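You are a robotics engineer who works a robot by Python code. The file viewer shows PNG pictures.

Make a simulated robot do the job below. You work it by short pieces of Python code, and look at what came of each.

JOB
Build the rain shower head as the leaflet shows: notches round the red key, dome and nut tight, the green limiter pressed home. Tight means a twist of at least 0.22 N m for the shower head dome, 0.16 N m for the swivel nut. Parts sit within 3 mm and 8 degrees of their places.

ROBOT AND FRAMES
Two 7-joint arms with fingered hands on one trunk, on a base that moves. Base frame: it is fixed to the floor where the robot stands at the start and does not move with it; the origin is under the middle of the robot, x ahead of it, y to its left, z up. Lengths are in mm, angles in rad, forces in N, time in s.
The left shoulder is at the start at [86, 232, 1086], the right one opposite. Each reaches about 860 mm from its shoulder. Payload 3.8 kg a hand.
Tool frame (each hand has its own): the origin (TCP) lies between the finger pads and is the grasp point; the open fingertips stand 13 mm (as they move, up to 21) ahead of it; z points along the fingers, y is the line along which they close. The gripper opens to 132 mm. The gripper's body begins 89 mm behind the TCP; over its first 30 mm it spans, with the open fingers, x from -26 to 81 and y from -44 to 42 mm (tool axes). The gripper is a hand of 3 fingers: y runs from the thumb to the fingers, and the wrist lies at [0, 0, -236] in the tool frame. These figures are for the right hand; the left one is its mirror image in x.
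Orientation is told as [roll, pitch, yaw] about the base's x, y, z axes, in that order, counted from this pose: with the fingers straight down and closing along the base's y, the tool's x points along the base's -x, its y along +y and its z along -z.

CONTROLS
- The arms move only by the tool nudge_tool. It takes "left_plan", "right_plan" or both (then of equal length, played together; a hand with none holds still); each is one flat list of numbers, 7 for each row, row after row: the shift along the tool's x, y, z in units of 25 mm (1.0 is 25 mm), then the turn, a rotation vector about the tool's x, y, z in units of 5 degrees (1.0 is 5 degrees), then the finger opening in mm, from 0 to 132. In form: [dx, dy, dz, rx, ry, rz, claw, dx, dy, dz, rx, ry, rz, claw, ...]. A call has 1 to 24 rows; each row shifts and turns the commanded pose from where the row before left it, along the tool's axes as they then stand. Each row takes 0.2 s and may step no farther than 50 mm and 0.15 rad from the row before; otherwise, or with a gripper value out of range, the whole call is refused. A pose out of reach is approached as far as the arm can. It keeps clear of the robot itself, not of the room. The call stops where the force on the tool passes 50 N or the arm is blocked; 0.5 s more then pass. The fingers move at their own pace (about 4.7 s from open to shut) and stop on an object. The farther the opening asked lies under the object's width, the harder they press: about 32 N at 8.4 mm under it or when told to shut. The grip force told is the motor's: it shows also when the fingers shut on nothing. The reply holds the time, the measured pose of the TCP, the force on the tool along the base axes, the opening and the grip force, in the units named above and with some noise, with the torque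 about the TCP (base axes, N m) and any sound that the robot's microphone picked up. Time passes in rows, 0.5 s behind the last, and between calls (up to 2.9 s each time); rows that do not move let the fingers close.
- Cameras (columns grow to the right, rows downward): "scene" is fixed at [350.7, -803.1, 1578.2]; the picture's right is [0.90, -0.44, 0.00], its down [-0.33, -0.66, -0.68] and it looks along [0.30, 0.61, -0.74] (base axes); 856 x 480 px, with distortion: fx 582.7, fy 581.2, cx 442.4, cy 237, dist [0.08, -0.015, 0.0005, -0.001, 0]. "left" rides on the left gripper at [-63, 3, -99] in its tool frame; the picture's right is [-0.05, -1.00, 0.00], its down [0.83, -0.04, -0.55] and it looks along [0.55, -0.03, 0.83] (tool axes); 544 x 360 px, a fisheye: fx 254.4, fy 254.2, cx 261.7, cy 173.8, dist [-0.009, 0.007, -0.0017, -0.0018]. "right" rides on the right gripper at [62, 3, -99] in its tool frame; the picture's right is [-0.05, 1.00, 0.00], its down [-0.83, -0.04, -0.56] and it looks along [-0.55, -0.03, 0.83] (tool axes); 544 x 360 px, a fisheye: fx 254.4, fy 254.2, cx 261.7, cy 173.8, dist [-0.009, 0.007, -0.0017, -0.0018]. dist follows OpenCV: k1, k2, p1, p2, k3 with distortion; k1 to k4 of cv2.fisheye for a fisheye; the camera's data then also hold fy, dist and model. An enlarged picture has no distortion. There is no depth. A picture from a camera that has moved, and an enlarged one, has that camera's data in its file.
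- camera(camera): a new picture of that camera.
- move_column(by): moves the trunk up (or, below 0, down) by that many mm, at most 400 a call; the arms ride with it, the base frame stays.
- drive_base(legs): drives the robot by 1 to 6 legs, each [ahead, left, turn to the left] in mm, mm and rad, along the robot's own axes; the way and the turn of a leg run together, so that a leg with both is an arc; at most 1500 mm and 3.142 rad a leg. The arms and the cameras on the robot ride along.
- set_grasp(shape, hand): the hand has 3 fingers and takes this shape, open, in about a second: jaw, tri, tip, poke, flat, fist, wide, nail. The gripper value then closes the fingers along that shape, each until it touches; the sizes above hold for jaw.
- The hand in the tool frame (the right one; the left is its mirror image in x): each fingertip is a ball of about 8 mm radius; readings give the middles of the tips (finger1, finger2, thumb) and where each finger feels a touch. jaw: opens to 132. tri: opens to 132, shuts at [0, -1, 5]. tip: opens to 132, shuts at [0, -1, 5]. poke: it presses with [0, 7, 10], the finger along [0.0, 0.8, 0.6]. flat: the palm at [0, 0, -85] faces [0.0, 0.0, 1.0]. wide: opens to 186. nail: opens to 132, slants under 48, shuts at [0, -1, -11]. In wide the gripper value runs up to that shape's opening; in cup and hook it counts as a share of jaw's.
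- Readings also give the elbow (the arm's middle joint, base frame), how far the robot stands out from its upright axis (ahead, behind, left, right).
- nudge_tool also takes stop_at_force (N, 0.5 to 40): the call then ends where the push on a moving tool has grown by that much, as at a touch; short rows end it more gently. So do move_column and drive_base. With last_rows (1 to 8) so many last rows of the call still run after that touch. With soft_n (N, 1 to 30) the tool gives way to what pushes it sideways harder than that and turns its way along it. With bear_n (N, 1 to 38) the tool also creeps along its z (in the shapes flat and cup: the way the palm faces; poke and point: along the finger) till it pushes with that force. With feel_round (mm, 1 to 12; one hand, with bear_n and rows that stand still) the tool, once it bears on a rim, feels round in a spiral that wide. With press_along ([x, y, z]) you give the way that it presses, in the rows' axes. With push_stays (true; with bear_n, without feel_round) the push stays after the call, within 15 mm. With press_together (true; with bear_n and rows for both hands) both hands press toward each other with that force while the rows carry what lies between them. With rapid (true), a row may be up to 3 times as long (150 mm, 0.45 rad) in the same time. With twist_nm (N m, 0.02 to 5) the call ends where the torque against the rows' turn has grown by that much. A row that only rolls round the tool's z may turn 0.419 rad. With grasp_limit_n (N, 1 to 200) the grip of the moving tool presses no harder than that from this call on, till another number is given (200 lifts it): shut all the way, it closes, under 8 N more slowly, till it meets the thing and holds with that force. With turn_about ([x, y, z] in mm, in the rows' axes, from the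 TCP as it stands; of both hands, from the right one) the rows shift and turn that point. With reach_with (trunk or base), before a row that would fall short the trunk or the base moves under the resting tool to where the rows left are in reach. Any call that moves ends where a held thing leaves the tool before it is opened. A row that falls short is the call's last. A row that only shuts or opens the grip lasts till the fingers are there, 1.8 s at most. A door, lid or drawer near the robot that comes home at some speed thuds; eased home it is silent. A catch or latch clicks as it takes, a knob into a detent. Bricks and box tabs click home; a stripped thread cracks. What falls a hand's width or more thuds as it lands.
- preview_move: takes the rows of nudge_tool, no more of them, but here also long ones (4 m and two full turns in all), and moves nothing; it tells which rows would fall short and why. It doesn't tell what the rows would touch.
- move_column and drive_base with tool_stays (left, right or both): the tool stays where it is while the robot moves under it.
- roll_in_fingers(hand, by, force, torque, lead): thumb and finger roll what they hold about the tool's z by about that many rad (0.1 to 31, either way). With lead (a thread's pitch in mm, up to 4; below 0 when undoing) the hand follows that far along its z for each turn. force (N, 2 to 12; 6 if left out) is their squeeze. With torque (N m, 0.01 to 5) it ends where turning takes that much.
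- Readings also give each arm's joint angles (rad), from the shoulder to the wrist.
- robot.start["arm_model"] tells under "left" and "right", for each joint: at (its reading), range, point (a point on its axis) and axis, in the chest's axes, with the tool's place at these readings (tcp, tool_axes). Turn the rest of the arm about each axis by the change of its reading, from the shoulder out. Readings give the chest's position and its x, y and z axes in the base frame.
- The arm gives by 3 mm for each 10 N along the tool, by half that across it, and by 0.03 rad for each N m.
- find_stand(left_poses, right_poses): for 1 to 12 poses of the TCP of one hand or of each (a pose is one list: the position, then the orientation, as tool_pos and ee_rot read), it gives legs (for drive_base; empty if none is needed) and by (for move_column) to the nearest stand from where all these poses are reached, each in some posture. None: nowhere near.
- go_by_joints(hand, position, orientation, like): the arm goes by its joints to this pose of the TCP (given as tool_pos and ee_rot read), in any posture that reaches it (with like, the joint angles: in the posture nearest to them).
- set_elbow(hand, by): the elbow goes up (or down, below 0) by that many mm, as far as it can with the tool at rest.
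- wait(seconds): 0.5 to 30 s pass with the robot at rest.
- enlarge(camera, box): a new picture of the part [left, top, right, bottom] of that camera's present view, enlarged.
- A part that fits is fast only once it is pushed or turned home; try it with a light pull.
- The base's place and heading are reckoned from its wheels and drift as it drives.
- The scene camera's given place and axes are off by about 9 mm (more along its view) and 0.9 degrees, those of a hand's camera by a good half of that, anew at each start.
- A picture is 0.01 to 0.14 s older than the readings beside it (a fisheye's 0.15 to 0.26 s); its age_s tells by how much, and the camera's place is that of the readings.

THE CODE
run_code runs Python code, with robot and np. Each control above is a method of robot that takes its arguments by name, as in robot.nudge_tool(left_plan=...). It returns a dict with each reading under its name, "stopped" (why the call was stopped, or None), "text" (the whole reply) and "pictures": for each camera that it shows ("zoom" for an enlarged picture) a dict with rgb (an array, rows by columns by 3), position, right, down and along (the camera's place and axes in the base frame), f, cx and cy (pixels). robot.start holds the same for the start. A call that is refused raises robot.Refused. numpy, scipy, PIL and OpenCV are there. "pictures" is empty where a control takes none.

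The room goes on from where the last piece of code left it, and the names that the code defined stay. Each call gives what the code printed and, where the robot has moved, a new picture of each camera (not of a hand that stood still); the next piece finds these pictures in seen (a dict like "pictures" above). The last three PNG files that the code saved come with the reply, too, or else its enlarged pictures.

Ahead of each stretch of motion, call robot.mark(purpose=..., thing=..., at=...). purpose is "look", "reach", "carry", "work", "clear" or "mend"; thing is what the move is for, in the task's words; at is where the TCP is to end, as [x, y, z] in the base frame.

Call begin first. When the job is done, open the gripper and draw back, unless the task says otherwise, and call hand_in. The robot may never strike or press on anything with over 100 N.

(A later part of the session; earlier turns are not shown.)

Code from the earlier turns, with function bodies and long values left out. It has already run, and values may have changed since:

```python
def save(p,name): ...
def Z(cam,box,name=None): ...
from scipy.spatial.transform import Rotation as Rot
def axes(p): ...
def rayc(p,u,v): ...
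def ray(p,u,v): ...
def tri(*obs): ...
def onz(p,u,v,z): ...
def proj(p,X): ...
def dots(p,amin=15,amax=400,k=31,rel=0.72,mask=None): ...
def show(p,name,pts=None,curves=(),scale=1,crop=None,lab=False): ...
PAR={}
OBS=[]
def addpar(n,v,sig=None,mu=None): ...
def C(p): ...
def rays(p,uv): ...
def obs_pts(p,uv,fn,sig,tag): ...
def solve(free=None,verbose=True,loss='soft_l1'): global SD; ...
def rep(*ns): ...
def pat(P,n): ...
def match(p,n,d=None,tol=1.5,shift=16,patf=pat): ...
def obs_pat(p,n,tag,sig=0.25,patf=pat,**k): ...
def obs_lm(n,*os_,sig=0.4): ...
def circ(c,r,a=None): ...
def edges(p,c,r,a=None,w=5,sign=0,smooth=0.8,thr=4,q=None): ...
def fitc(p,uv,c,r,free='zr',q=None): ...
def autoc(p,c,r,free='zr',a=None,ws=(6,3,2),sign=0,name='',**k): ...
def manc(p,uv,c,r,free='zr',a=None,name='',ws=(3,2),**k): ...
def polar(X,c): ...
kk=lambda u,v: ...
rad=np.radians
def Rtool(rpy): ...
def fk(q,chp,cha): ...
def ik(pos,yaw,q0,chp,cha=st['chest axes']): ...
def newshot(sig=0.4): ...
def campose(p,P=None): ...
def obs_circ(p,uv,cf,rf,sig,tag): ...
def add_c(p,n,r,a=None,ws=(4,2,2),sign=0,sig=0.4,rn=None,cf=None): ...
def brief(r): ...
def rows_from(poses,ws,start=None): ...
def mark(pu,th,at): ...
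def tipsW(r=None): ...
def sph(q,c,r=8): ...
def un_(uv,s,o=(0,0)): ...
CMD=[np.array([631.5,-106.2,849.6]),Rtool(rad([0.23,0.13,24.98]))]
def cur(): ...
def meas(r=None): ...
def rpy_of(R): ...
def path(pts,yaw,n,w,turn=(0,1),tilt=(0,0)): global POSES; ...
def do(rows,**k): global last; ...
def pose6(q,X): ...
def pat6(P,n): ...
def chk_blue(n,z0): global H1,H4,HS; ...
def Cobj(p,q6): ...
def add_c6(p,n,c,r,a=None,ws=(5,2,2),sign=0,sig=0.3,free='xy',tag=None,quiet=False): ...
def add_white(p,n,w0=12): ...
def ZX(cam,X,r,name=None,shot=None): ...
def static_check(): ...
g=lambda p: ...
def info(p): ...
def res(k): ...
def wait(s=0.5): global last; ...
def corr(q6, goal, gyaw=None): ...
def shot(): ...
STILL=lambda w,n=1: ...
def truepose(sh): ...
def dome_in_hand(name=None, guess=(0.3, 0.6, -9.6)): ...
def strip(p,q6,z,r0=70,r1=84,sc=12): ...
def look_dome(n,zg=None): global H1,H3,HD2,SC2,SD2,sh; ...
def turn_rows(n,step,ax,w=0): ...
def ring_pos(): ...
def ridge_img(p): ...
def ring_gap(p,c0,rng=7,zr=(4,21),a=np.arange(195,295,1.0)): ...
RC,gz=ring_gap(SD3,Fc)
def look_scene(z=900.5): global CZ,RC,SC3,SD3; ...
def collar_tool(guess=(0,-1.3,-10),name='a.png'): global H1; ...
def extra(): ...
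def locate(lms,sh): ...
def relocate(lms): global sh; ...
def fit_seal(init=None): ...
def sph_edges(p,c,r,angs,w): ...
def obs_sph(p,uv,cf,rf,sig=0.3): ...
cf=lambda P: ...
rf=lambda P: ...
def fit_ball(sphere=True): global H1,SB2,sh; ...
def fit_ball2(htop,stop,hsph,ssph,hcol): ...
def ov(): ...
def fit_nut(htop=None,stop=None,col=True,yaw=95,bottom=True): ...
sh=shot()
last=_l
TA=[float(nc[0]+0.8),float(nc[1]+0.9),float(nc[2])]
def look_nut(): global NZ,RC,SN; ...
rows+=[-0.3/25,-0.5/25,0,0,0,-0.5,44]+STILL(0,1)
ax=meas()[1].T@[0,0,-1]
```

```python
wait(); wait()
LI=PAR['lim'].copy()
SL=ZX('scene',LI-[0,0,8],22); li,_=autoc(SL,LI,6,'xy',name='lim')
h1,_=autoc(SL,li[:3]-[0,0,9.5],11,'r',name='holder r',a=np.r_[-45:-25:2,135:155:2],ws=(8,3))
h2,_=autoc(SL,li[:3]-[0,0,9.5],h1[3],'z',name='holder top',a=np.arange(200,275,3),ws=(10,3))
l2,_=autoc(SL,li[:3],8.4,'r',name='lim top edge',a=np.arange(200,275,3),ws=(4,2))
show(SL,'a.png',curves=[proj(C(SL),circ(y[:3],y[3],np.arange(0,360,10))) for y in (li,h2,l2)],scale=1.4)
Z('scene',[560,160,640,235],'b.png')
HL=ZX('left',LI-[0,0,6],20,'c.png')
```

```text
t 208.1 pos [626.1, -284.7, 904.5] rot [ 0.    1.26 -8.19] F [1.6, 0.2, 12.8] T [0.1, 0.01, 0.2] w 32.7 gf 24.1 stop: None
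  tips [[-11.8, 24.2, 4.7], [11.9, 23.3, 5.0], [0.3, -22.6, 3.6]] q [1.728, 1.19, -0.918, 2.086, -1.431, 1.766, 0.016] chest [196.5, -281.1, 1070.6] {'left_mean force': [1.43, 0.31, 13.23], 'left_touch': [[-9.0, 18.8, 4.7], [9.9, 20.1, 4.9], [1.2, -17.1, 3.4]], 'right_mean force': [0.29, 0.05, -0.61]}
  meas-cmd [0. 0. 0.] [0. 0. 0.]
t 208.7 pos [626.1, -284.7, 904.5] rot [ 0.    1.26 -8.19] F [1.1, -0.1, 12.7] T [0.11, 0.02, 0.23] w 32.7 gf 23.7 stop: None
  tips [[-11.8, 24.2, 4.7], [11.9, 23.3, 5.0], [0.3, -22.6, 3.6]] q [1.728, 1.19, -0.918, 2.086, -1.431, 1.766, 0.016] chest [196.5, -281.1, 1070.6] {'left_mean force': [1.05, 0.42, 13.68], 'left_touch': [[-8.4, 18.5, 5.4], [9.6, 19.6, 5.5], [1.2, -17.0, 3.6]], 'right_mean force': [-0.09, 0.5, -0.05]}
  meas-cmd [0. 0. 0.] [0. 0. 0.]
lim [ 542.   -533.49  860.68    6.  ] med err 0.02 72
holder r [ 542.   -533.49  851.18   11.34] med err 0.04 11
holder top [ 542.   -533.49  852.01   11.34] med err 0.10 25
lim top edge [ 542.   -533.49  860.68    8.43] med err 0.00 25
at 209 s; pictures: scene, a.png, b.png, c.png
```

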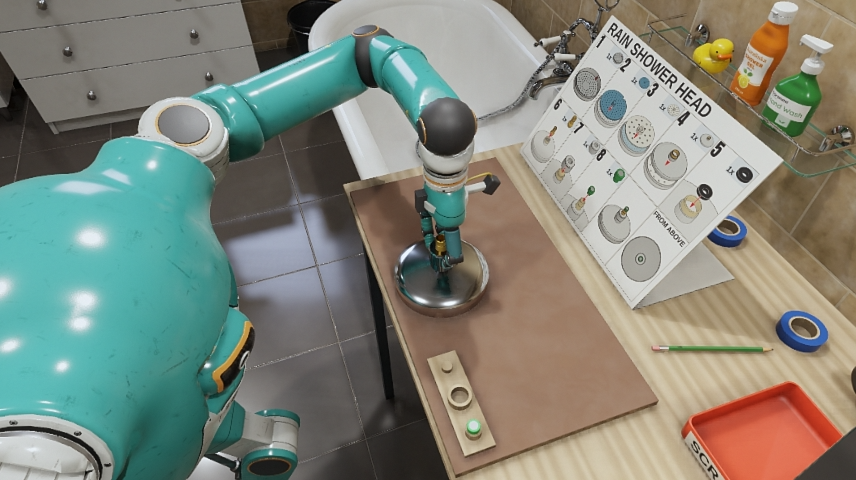

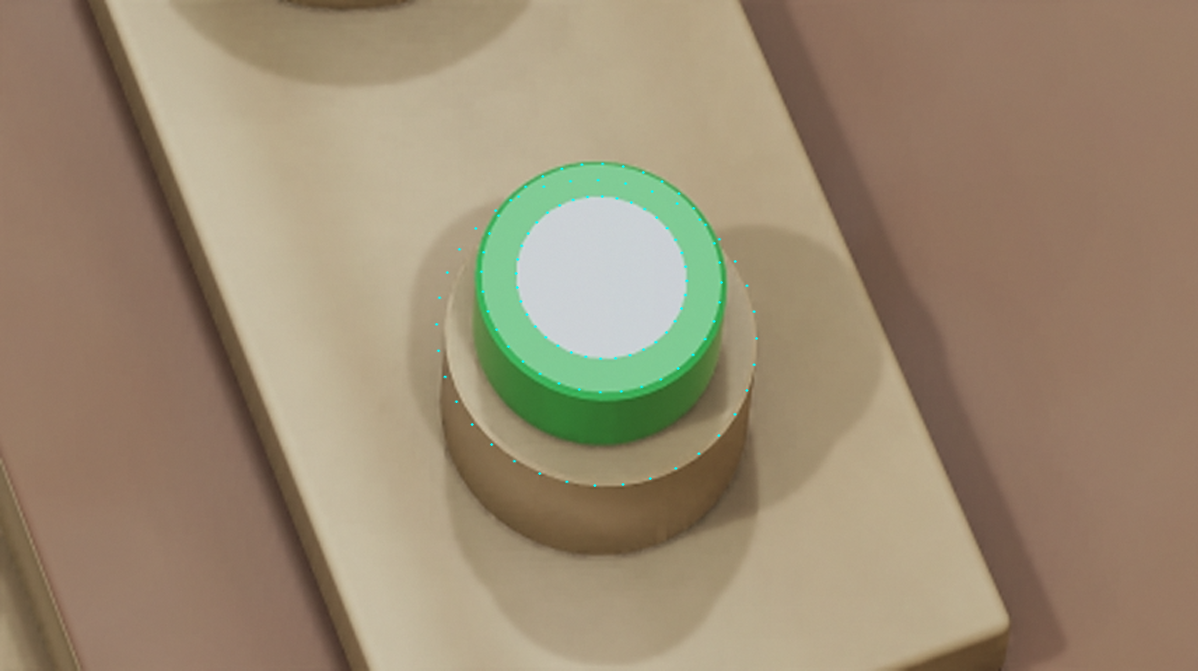

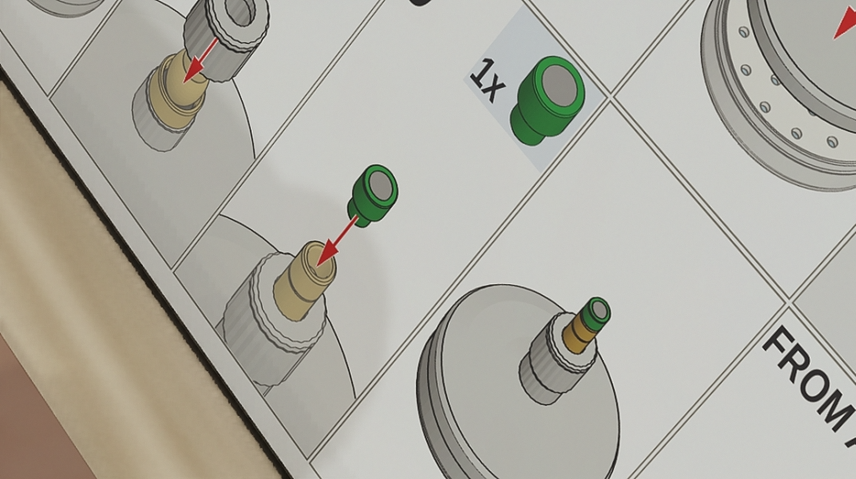

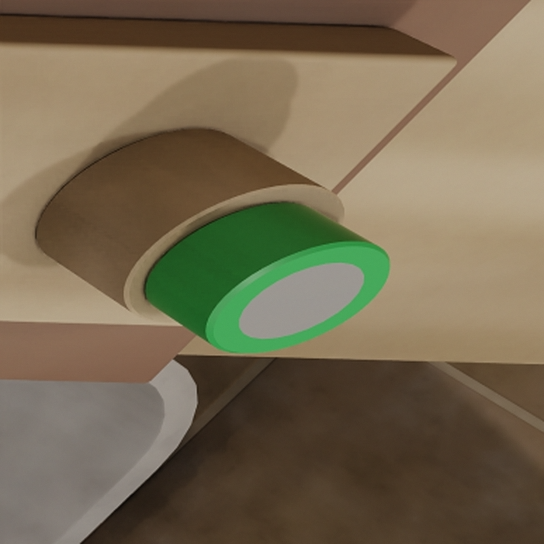

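```python
PAR['lim'][:]=li[:3]; LI=PAR['lim'].copy()
CMD[0][2]-=3.8
mark('clear','swivel nut',CMD[0]+[0,0,3.8])
do([*(CMD[1].T@[0,0,3.8]/25),0,0,0,46]+STILL(46))
RL=Rtool([0,0,rad(64)])@Rot.from_rotvec([rad(-4),0,0]).as_matrix(); eL=np.degrees(rpy_of(RL)); print(eL)
wantL=np.array([-0.4,3.0,1.9])
tg=LI-RL@wantL+[1.8,0.6,17]
mark('reach','green limiter',tg)
rows=path([CMD[0]+[0,0,45],CMD[0]+[0,-2,72],tg+[20,65,75],tg+[0,0,18],tg],eL[2],17,[46]*4+[27]*13,turn=(0.15,0.95),tilt=eL[:2])+STILL(27,2)
print(np.array([p for p,R in POSES])[:7]); print(robot.preview_move(left_plan=rows)['text'])
do(rows)
PAR[sh][:]=[-1,0,-0.3,0,0,0]
p,R=meas(); H1=ZX('left',p-[0,0,15],40); SL2=ZX('scene',LI+[0,0,5],35)
for q_,nm in ((H1,'a.png'),(SL2,'b.png')): show(q_,nm,curves=[proj(C(q_),circ(LI,6,np.arange(0,360,15)))],scale=1.5)
SB3=ZX('scene',np.r_[RC,915],36,'c.png')
```

```text
t 209.5 pos [625.9, -286.5, 903.7] rot [ 0.    1.49 -8.59] F [0.7, -0.9, -0.1] T [0.0, -0.02, -0.01] w 40.5 gf 0.0 stop: None
  tips [[-11.8, 27.7, 4.7], [12.4, 28.5, 4.5], [-0.9, -27.8, 3.5]] q [1.726, 1.19, -0.92, 2.084, -1.429, 1.765, 0.009] chest [197.3, -279.5, 1071.0] {"left joints allow a turn about the tool's z of": [2.967, -2.967]}
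  meas-cmd [-0.2 -1.8 -0.8] [ 0.03  0.23 -0.4 ]
[ 4.  0. 64.]
len 355 maxstep 32.8 mm 0.114 rad
[[ 626.1  -284.7   907.52]
 [ 626.1  -284.72  916.49]
 [ 626.1  -284.81  931.1 ]
 [ 626.1  -285.15  950.85]
 [ 623.28 -294.88  968.98]
 [ 614.76 -321.32  970.31]
 [ 605.33 -350.33  968.43]]
every row is in reach
left fingertips at the last pose, as now bent (base frame): [[524.0, -511.0, 875.0], [512.0, -532.0, 875.0], [569.0, -547.0, 873.0]]
t 213.5 pos [544.1, -533.6, 879.0] rot [ 4.07 -0.06 63.83] F [-0.2, -0.2, 0.1] T [0.0, 0.01, -0.03] w 26.8 gf 0.1 stop: None
  tips [[-11.4, 21.2, 4.1], [12.4, 20.4, 3.9], [-0.1, -22.6, 4.1]] q [2.098, 0.445, -1.292, 1.428, -1.433, 1.614, 1.407] chest [197.2, -279.4, 1071.4] {'left_mean force': [0.04, 0.15, 0.0], 'right_mean force': [-0.09, -0.13, 0.31], "left joints allow a turn about the tool's z of": [4.363, -1.571]}
  meas-cmd [-2.33  1.02 -0.37] [ 0.08  0.04 -0.17]
at 214 s; pictures: scene, left, a.png, b.png, c.png
```

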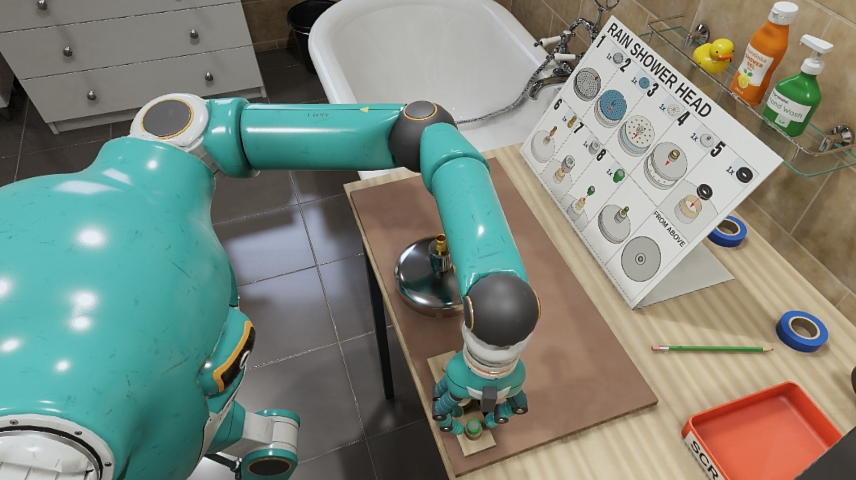

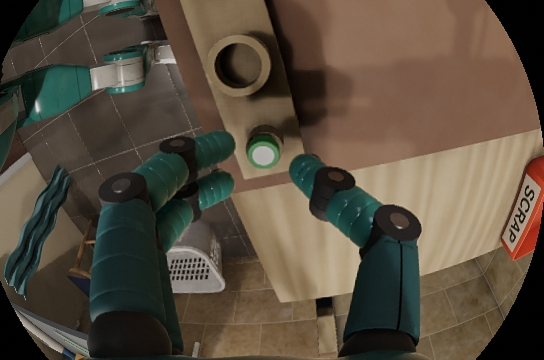

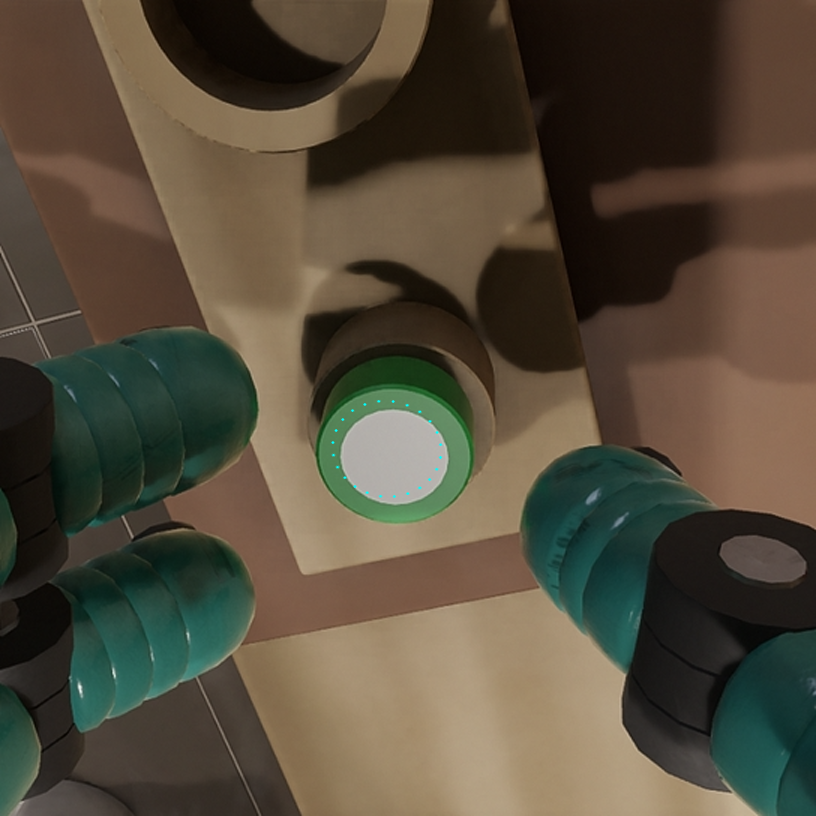

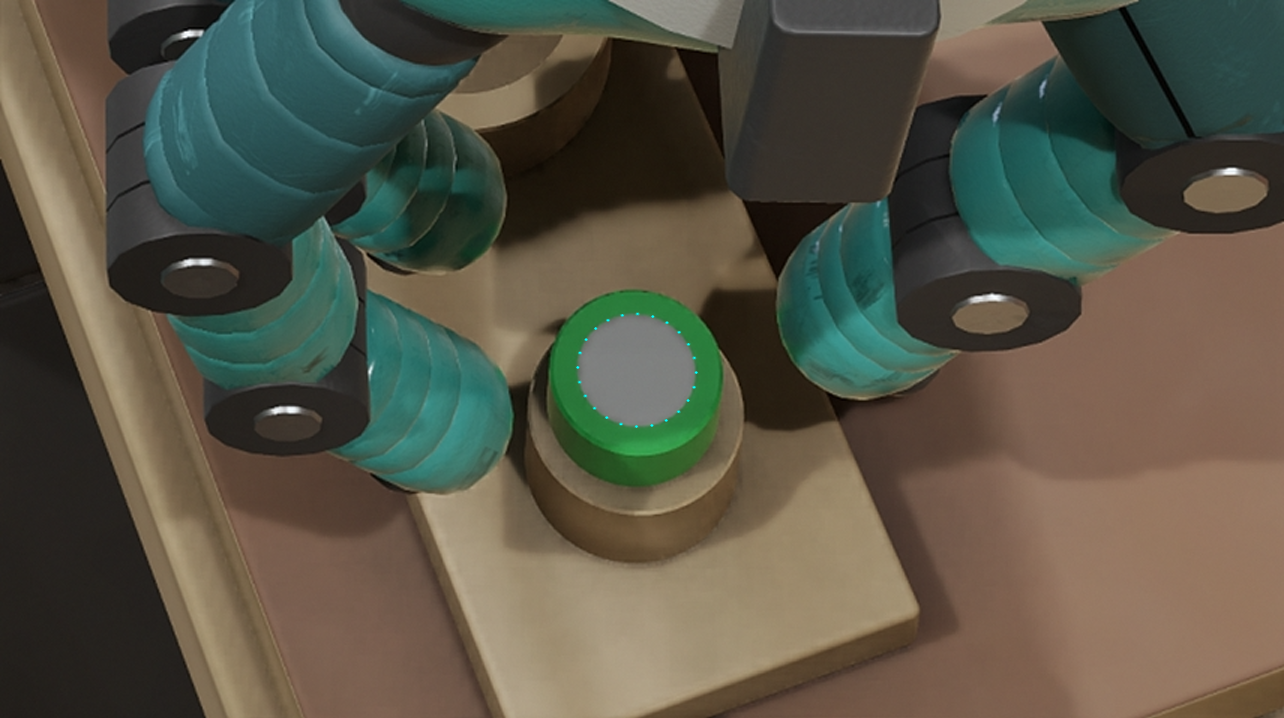

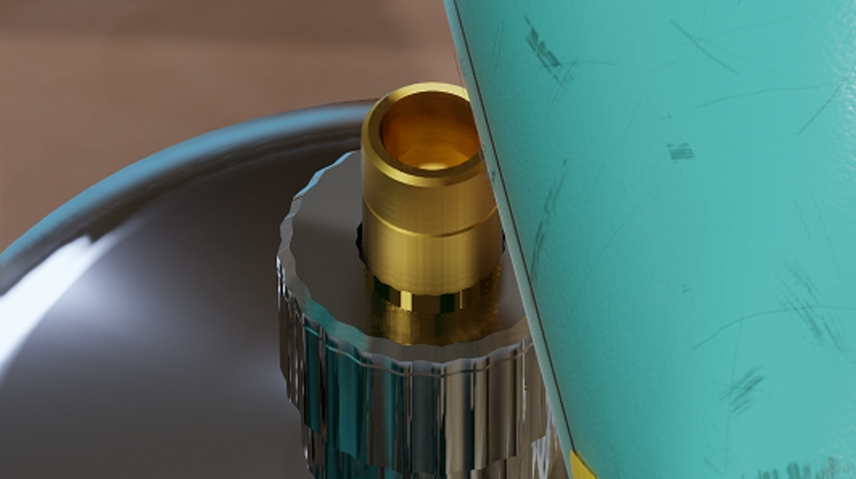

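```python
p,R=relocate([('lim',{})])
print(p,np.degrees(rpy_of(R)), 'limiter in tool', R.T@(LI-p))
print('d',(LI-R@wantL)-p)
H=ZX('left',LI,22,shot=sh)
show(H,'a.png',curves=[circ(LI,6.0),circ(LI,8.43),circ(LI-[0,0,8],8.85)])
S=ZX('scene',LI+[0,0,8],30)
show(S,'b.png',curves=[circ(LI,6.0),circ(LI,8.43),circ(LI-[0,0,8],8.85)])
```

```text
lim left [ 541.47 -534.67  860.68    5.96] med err 0.00 72
    off [-0.52 -1.17]
limCls28:0.02
s28 [-0.38  1.19 -0.08  0.03  0.01 -0.01] +- [0.47 0.58 0.97 0.17 0.17 0.17]
true [ 543.68 -532.34  878.9 ] [ 4.09 -0.08 63.81] true-cmd [-2.75  2.28 -0.47]
lim left [ 542.   -533.5   860.68    5.97] med err 0.00 72
    off [ 0.   -0.01]
limCls28:0.02
s28 [-0.39  1.19 -0.09  0.03  0.01 -0.01] +- [0.47 0.58 0.97 0.17 0.17 0.17]
true [ 543.68 -532.35  878.89] [ 4.09 -0.08 63.81] true-cmd [-2.75  2.28 -0.48]
[ 543.68 -532.35  878.89] [ 4.09 -0.08 63.81] limiter in tool [ 1.8  -0.3  18.23]
d [  0.95  -2.89 -16.53]
at 214 s; pictures: a.png, b.png
```

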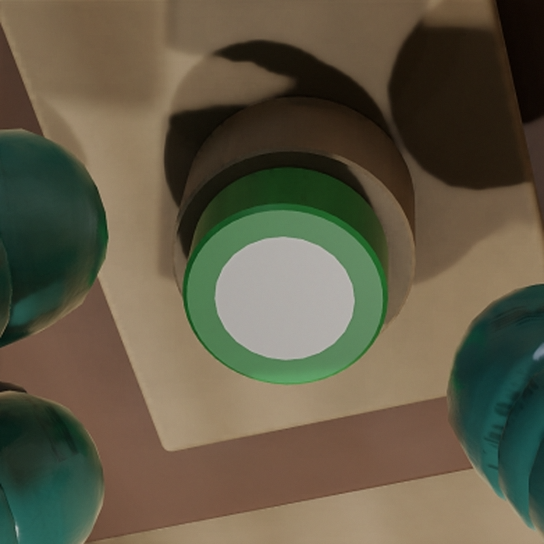

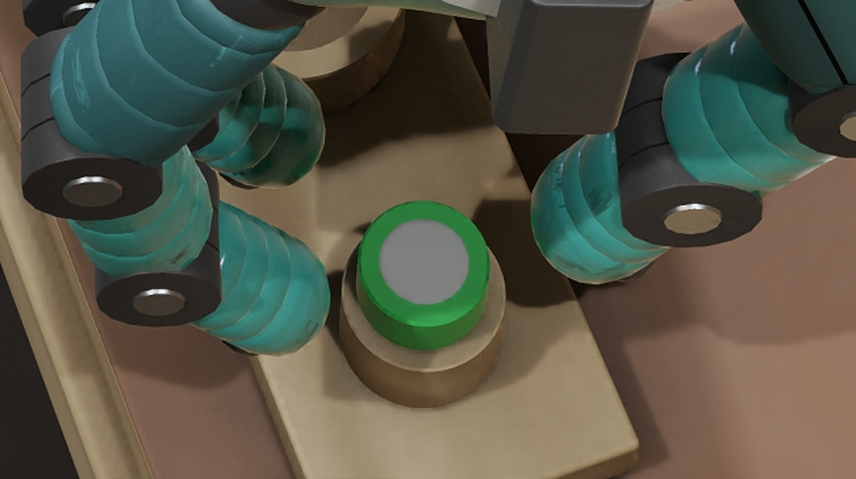

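```python
d=(LI-R@wantL)-p
tg=CMD[0]+d
mark('reach','green limiter',tg)
do(path([tg+[0,0,8],tg],eL[2],5,25,tilt=eL[:2])+STILL(25,2),stop_at_force=6)
extra()
p,R=relocate([('lim',{})])
print('limiter in tool', R.T@(LI-p))
H=ZX('left',LI,25,shot=sh); show(H,'a.png')
S=ZX('scene',LI+[0,0,4],30); show(S,'b.png')
```

```text
len 17 maxstep 5.2 mm 0.000 rad
t 215.1 pos [544.4, -536.4, 860.0] rot [ 4.13 -0.06 63.83] F [0.1, 0.3, 0.1] T [0.01, 0.02, -0.06] w 25.9 gf 0.0 stop: None
  tips [[-12.3, 20.1, 4.6], [12.1, 20.4, 5.2], [-0.1, -22.6, 4.1]] q [2.075, 0.431, -1.309, 1.417, -1.456, 1.59, 1.398] chest [197.2, -279.5, 1071.4] {'left_mean force': [0.18, 0.21, 0.24], 'right_mean force': [-0.02, -0.06, -0.53], "left joints allow a turn about the tool's z of": [4.363, -1.571]}
  meas-cmd [-2.98  1.11 -2.84] [ 0.11  0.09 -0.17]
['t: 215.1', "left joints allow a turn about the tool's z of: [4.363, -1.571]"]
lim left [ 542.67 -533.52  860.68    6.03] med err 0.00 72
    off [ 0.68 -0.03]
limCls29:0.02
s29 [-1.2   0.93 -0.6   0.03  0.02 -0.02] +- [0.45 0.56 0.89 0.17 0.17 0.17]
true [ 543.14 -535.4   859.38] [ 4.16 -0.08 63.8 ] true-cmd [-4.24  2.11 -3.45]
lim left [ 542.   -533.5   860.68    6.  ] med err 0.00 72
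    off [ 0. -0.]
limCls29:0.02
s29 [-1.2   0.92 -0.6   0.03  0.02 -0.02] +- [0.45 0.56 0.89 0.17 0.17 0.17]
true [ 543.13 -535.4   859.38] [ 4.16 -0.08 63.8 ] true-cmd [-4.24  2.11 -3.46]
limiter in tool [-1.21  1.95 -1.16]
at 215 s; pictures: scene, left, a.png, b.png
```

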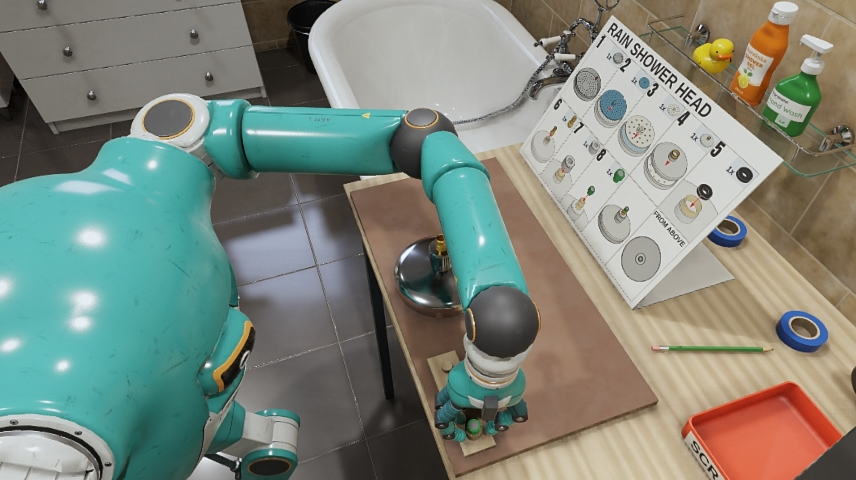

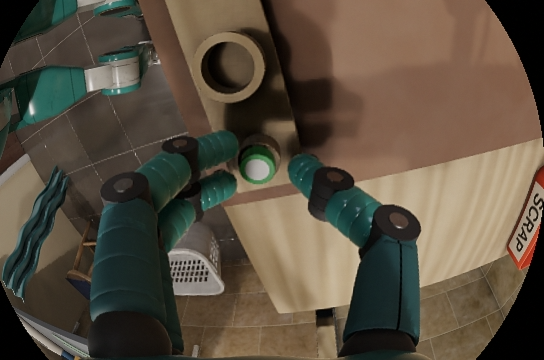

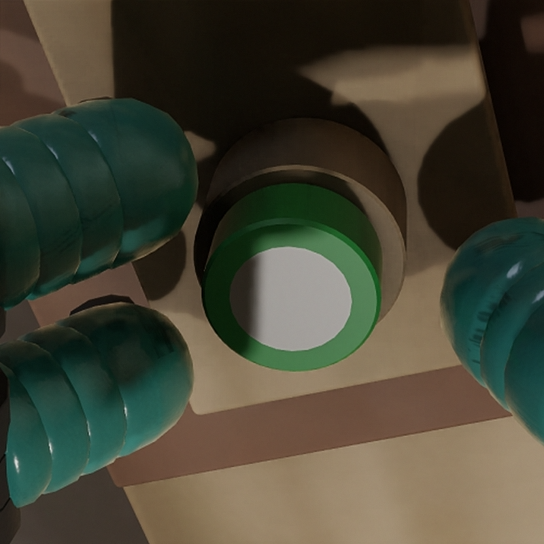

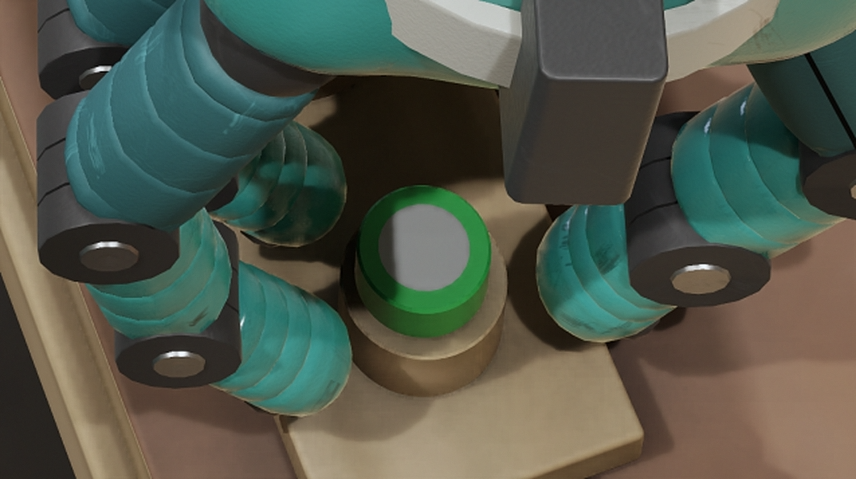

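```python
d=(LI-R@np.array([-0.4,2.7,1.5]))-p; print(d)
tg=CMD[0]+d
mark('reach','green limiter',tg)
do(path([tg],eL[2],2,[22,19],tilt=eL[:2])+STILL(19,2),grasp_limit_n=8)
extra()
p,R=relocate([('lim',{})])
print('limiter in tool', R.T@(LI-p))
H=ZX('left',LI,25,shot=sh); show(H,'a.png')
S=ZX('scene',LI+[0,0,4],30); show(S,'b.png')
```

```text
[1.2  0.31 2.6 ]
len 3 maxstep 1.4 mm 0.000 rad
t 216.3 pos [546.8, -535.2, 862.4] rot [ 4.07 -0.06 63.83] F [0.4, 0.3, 0.8] T [0.0, -0.01, -0.02] w 20.3 gf 0.0 stop: None
  tips [[-11.8, 15.6, 4.0], [12.1, 16.4, 5.7], [-0.1, -16.4, 3.0]] q [2.077, 0.435, -1.307, 1.415, -1.454, 1.593, 1.395] chest [197.2, -279.4, 1071.4] {'left_mean force': [0.05, 0.36, 0.02], 'right_mean force': [-0.19, 0.21, -0.34], "left joints allow a turn about the tool's z of": [4.363, -1.571]}
  meas-cmd [-1.78  2.   -3.04] [ 0.08  0.04 -0.17]
['t: 216.3', "left joints allow a turn about the tool's z of: [4.363, -1.571]"]
lim left [ 542.73 -531.99  860.68    5.9 ] med err 0.00 72
    off [0.73 1.5 ]
limCls30:0.02
s30 [-1.47  0.16  0.61 -0.    0.04 -0.02] +- [0.46 0.56 0.9  0.17 0.17 0.17]
true [ 545.23 -535.04  863.04] [ 4.1  -0.03 63.81] true-cmd [-3.35  2.17 -2.4 ]
lim left [ 542.   -533.5   860.68    5.97] med err 0.00 72
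    off [ 0.   -0.01]
limCls30:0.02
s30 [-1.47  0.17  0.62 -0.    0.04 -0.02] +- [0.46 0.56 0.9  0.17 0.17 0.17]
true [ 545.23 -535.03  863.05] [ 4.1  -0.03 63.81] true-cmd [-3.34  2.18 -2.38]
limiter in tool [0.06 3.4  2.62]
at 216 s; pictures: scene, left, a.png, b.png
```

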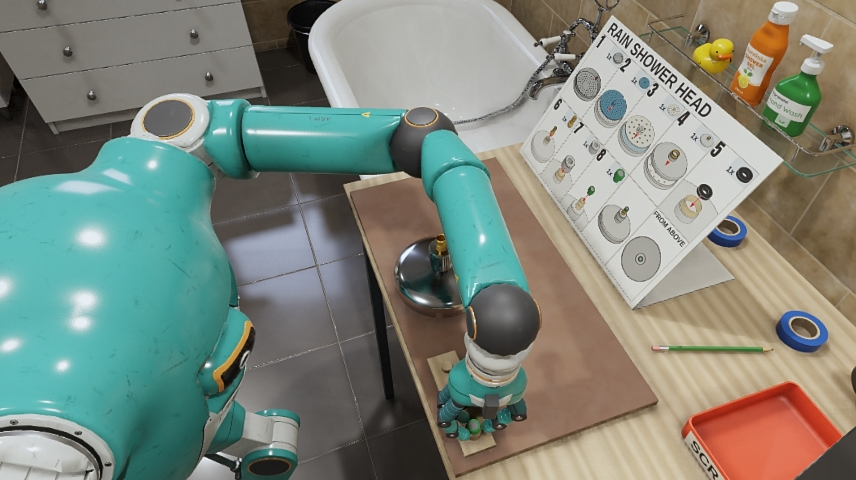

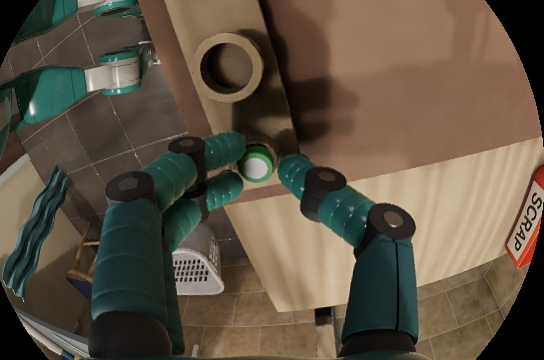

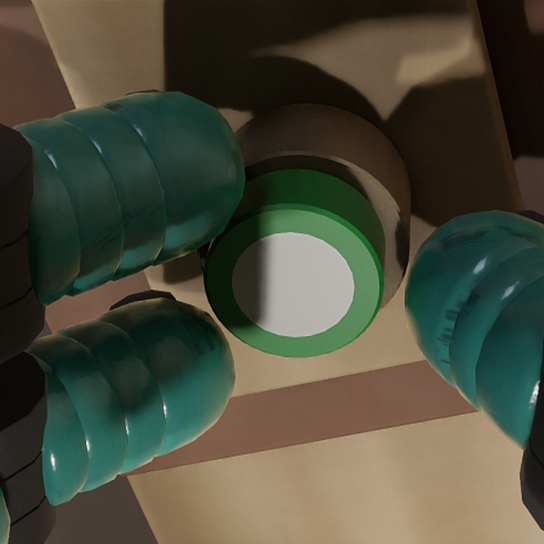

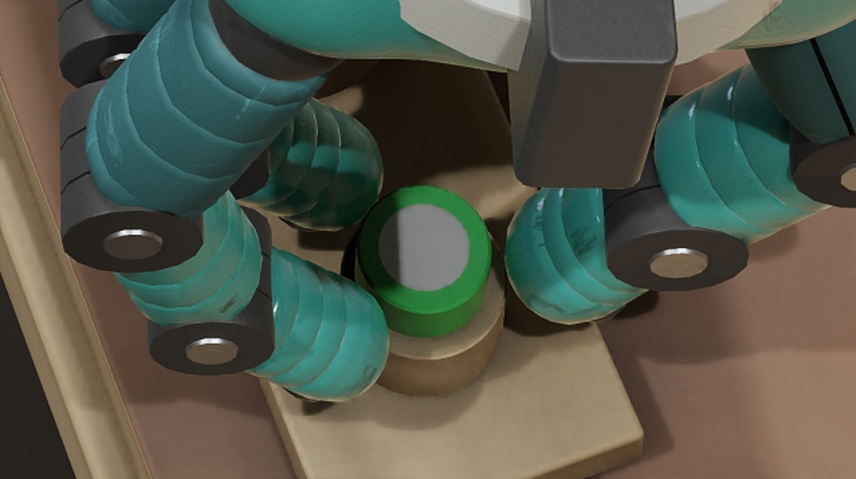

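```python
d=(LI-R@np.array([-0.2,2.9,1.5]))-p; print(d)
tg=CMD[0]+d
mark('reach','green limiter',tg)
do(path([tg],eL[2],1,[16],tilt=eL[:2])+STILL(0,4),grasp_limit_n=8)
extra(); print([l for l in last['text'].split('\n') if 'touch' in l])
p,R=relocate([('lim',{})])
print('limiter in tool', R.T@(LI-p))
H=ZX('left',LI,25,shot=sh); show(H,'a.png')
S=ZX('scene',LI+[0,0,4],30); show(S,'b.png')
```

```text
[-0.63  0.03 -1.08]
len 1 maxstep 1.3 mm 0.000 rad
t 218.0 pos [546.6, -537.6, 862.1] rot [ 4.13  0.   63.83] F [-1.3, -0.6, 0.2] T [-0.03, 0.01, 0.03] w 9.1 gf 5.7 stop: None
  tips [[-12.4, 13.5, 5.5], [11.6, 10.7, 4.6], [0.3, -12.2, 4.5]] q [2.077, 0.431, -1.307, 1.412, -1.454, 1.592, 1.395] chest [197.1, -279.4, 1071.4] {'left_mean force': [-0.46, -0.35, 0.84], 'left_touch': [[-7.7, 8.4, 4.6], [8.1, 8.0, 11.7], [-0.9, -7.4, 5.3]], 'right_mean force': [0.0, 0.11, -0.22], "left joints allow a turn about the tool's z of": [4.363, -1.571]}
  meas-cmd [-1.34 -0.42 -2.25] [ 0.06  0.11 -0.17]
['t: 218.0', "left joints allow a turn about the tool's z of: [4.363, -1.571]"]
['left_touch: [[-7.7, 8.4, 4.6], [8.1, 8.0, 11.7], [-0.9, -7.4, 5.3]]']
lim left [ 542.01 -534.34  860.68    6.07] med err 0.02 72
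    off [ 0.01 -0.85]
limCls31:0.03
s31 [-1.82  0.42 -0.37  0.02  0.04 -0.03] +- [0.45 0.55 0.9  0.17 0.17 0.17]
true [ 544.69 -537.12  861.73] [ 4.17 -0.   63.8 ] true-cmd [-3.25  0.05 -2.62]
lim left [ 542.   -533.5   860.68    6.01] med err 0.02 72
    off [ 0. -0.]
limCls31:0.03
s31 [-1.82  0.42 -0.37  0.02  0.04 -0.03] +- [0.45 0.55 0.9  0.17 0.17 0.17]
true [ 544.69 -537.12  861.73] [ 4.17 -0.   63.8 ] true-cmd [-3.25  0.05 -2.63]
limiter in tool [-2.07  3.93  1.34]
at 218 s; pictures: scene, left, a.png, b.png
```

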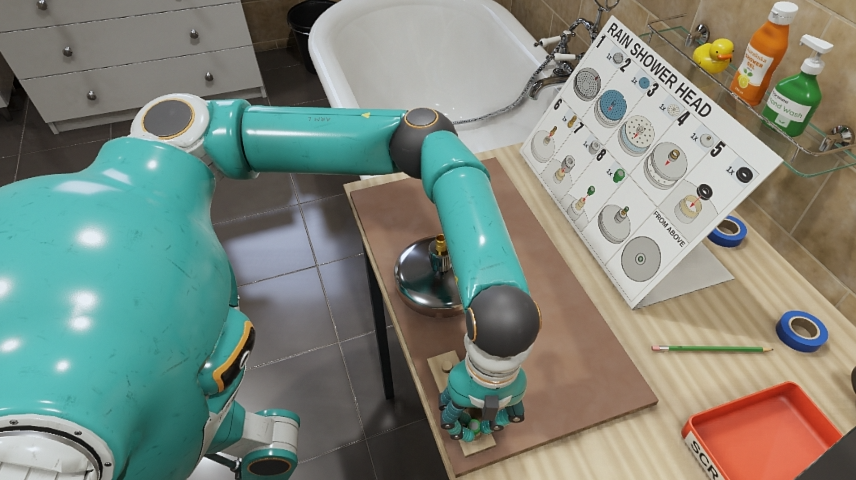

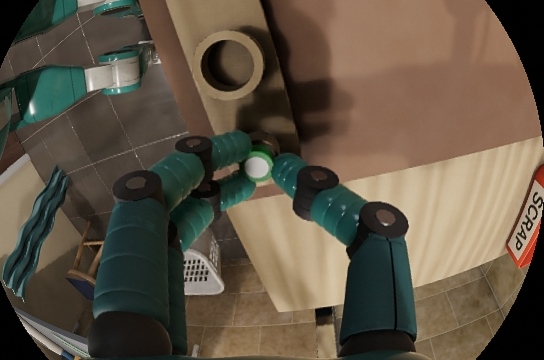

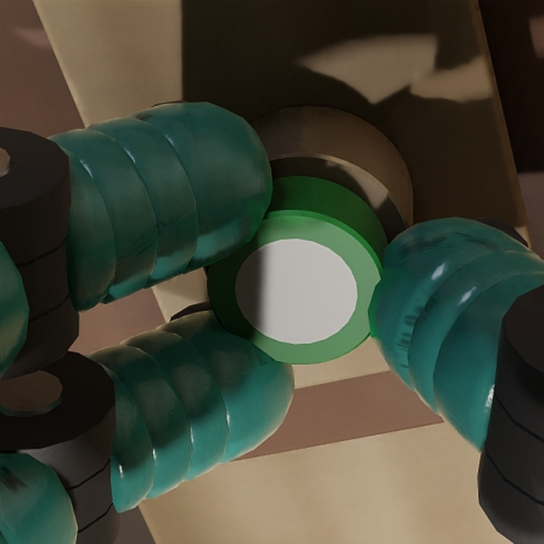

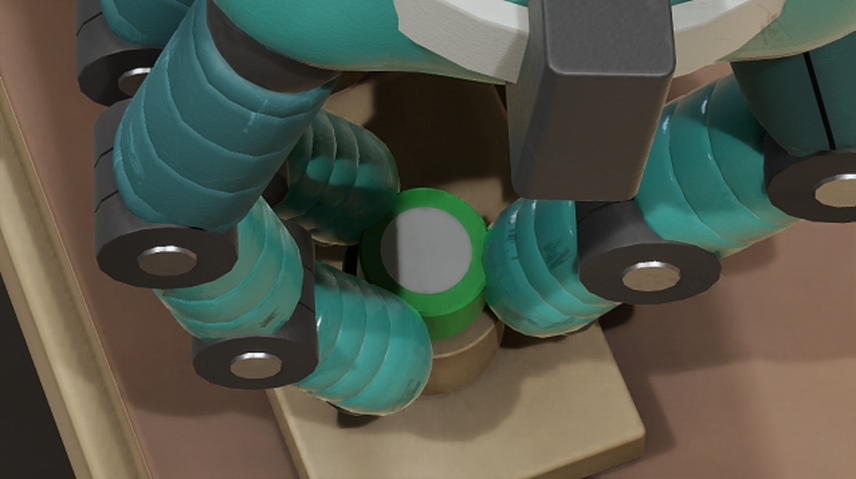

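```python
tg=CMD[0]+[0,0,7]
mark('carry','green limiter',tg)
do(path([tg],eL[2],4,0,tilt=eL[:2])+STILL(0,1),grasp_limit_n=8)
extra(); print([l for l in last['text'].split('\n') if 'touch' in l])
H=ZX('left',LI+[0,0,5],28,shot=sh); show(H,'a.png')
S=ZX('scene',LI+[0,0,4],30); show(S,'b.png')
```

```text
len 7 maxstep 2.5 mm 0.000 rad
t 219.1 pos [545.1, -537.2, 870.3] rot [ 4.07  0.   63.83] F [-0.2, 1.1, 0.6] T [-0.02, 0.04, 0.0] w 8.8 gf 5.5 stop: None
  tips [[-12.4, 13.5, 5.5], [11.5, 8.9, 4.9], [0.3, -12.2, 4.5]] q [2.087, 0.433, -1.3, 1.412, -1.445, 1.602, 1.396] chest [197.2, -279.4, 1071.4] {'left_touch': [[-7.8, 9.3, 5.0], [6.3, 6.7, 4.6], [-1.0, -5.6, 3.8]], "left joints allow a turn about the tool's z of": [4.363, -1.571]}
  meas-cmd [-2.84 -0.02 -1.05] [ 0.03  0.06 -0.17]
['t: 219.1', "left joints allow a turn about the tool's z of: [4.363, -1.571]"]
['left_touch: [[-7.8, 9.3, 5.0], [6.3, 6.7, 4.6], [-1.0, -5.6, 3.8]]']
at 219 s; pictures: scene, left, a.png, b.png
```

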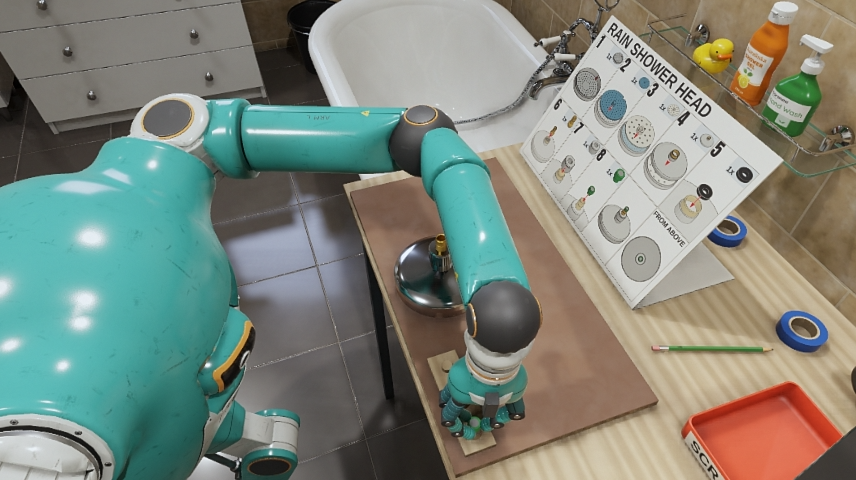

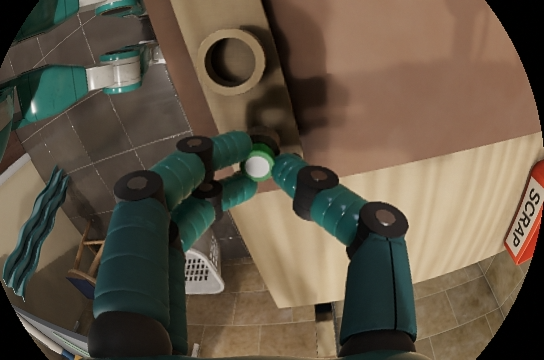

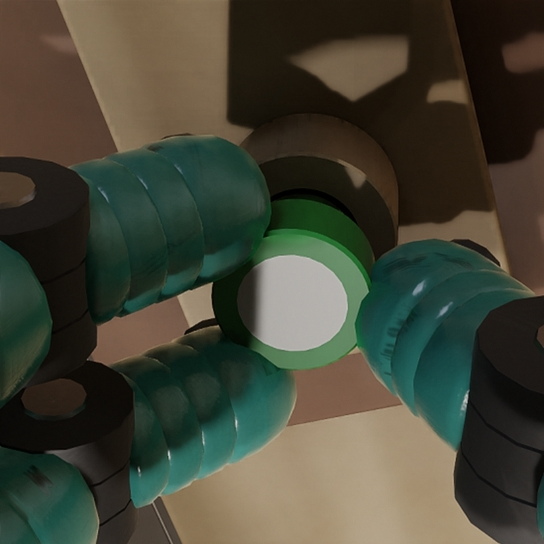

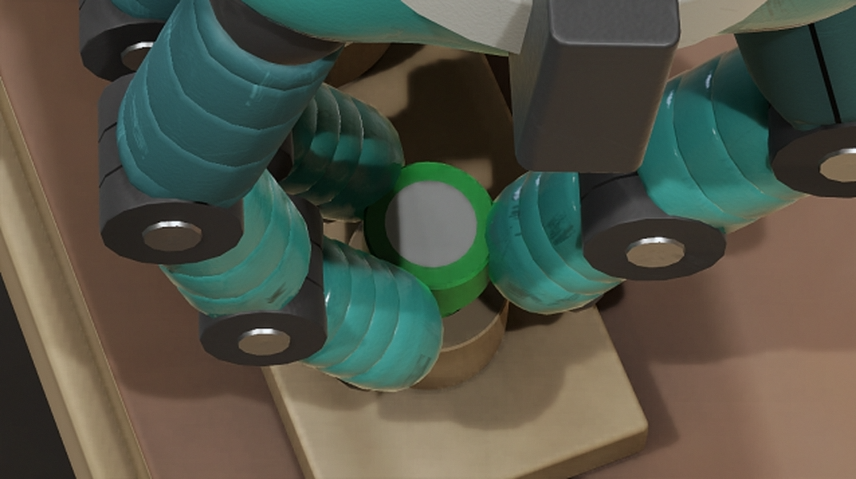

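```python
tg=np.array([629.7,-285.6,974.])
mark('carry','green limiter',tg)
p0=CMD[0].copy()
do(path([p0+[0,0,55],p0+[15,45,125],tg+[0,0,30],tg],eL[2],14,0,tilt=eL[:2])+STILL(0,2),grasp_limit_n=10)
extra(); print([l for l in last['text'].split('\n') if 'touch' in l])
ST=np.array([624.5,-282.5,935.2])
H=ZX('left',ST+[0,0,18],30); show(H,'a.png')
S=ZX('scene',ST+[0,0,15],36); show(S,'b.png')
```

```text
len 355 maxstep 39.5 mm 0.000 rad
t 222.4 pos [630.7, -285.7, 973.7] rot [ 4.13 -0.06 63.83] F [-0.2, -0.6, -0.1] T [-0.03, 0.0, -0.01] w 8.4 gf 9.6 stop: None
  tips [[-12.4, 13.5, 5.5], [11.5, 8.9, 4.9], [0.3, -12.2, 3.0]] q [2.072, 1.257, -1.162, 1.969, -1.199, 1.744, 1.196] chest [197.3, -279.5, 1071.1] {'left_mean force': [0.11, -0.15, -0.36], 'left_touch': [[-8.3, 9.0, 5.2], [5.7, 7.0, 4.9], [-0.8, -5.7, 4.1]], 'right_mean force': [-0.27, -0.14, -0.22], "left joints allow a turn about the tool's z of": [4.189, -1.92]}
  meas-cmd [ 1.  -0.1 -0.3] [ 0.11  0.09 -0.17]
['t: 222.4', "left joints allow a turn about the tool's z of: [4.189, -1.92]"]
['left_touch: [[-8.3, 9.0, 5.2], [5.7, 7.0, 4.9], [-0.8, -5.7, 4.1]]']
at 222 s; pictures: scene, left, a.png, b.png
```

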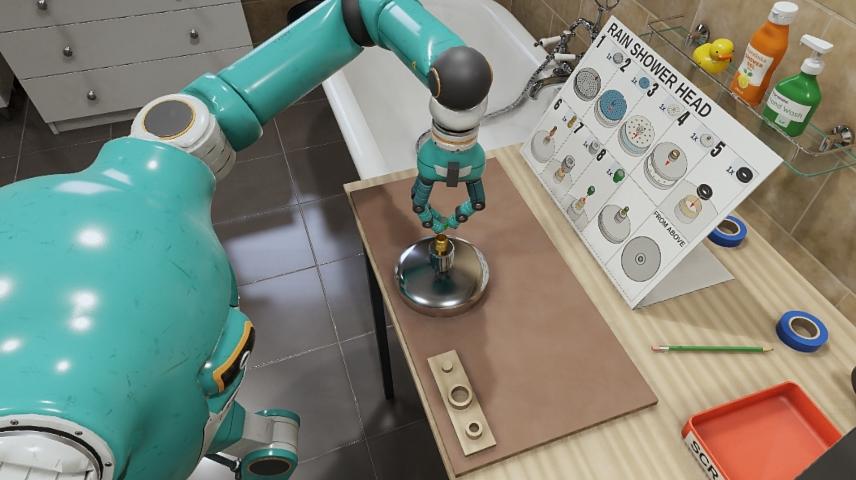

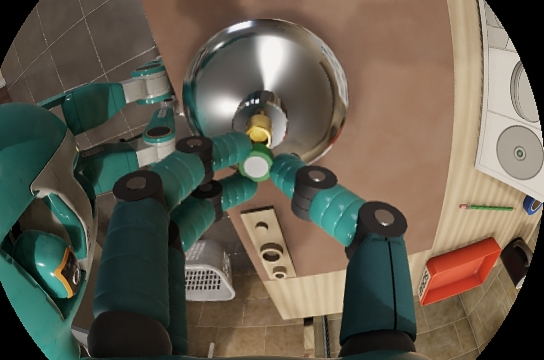

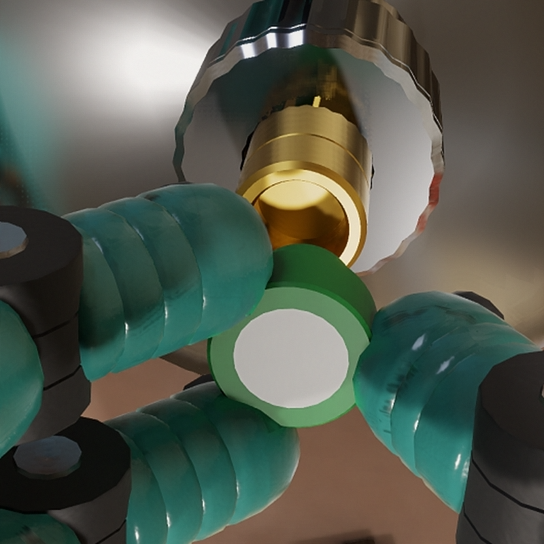

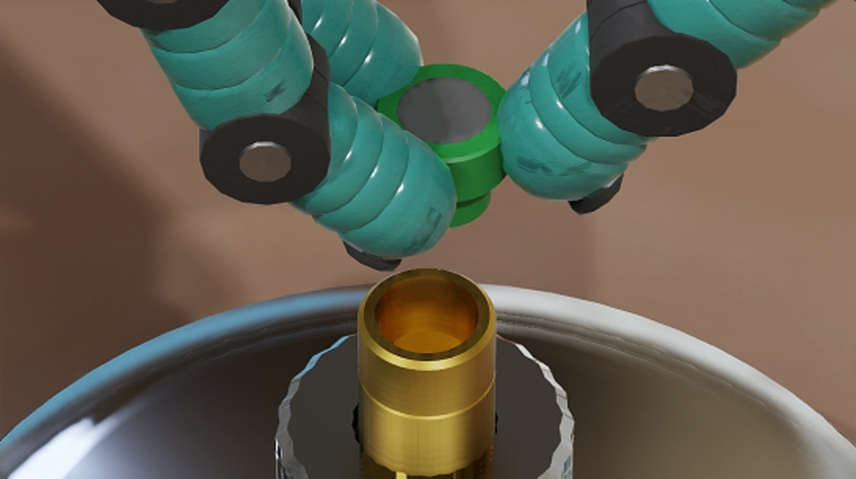

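```python
OBS.clear(); sh=shot(); PAR[sh][:]=0
pm,Rm=meas(); L0=pm+Rm@np.array([-1.8,3.5,1.3])+[-1,0,0]
HL=ZX('left',L0-[0,0,3],13,shot=sh); show(HL,'a.png',scale=2)
SL=ZX('scene',L0-[0,0,7],17); show(SL,'b.png')
HS=ZX('left',ST,14,shot=sh); SS=ZX('scene',ST,15); show(HS,'c.png')
print(L0)
```

```text
[ 627.28 -282.5   972.66]
at 222 s; pictures: a.png, b.png, c.png
```

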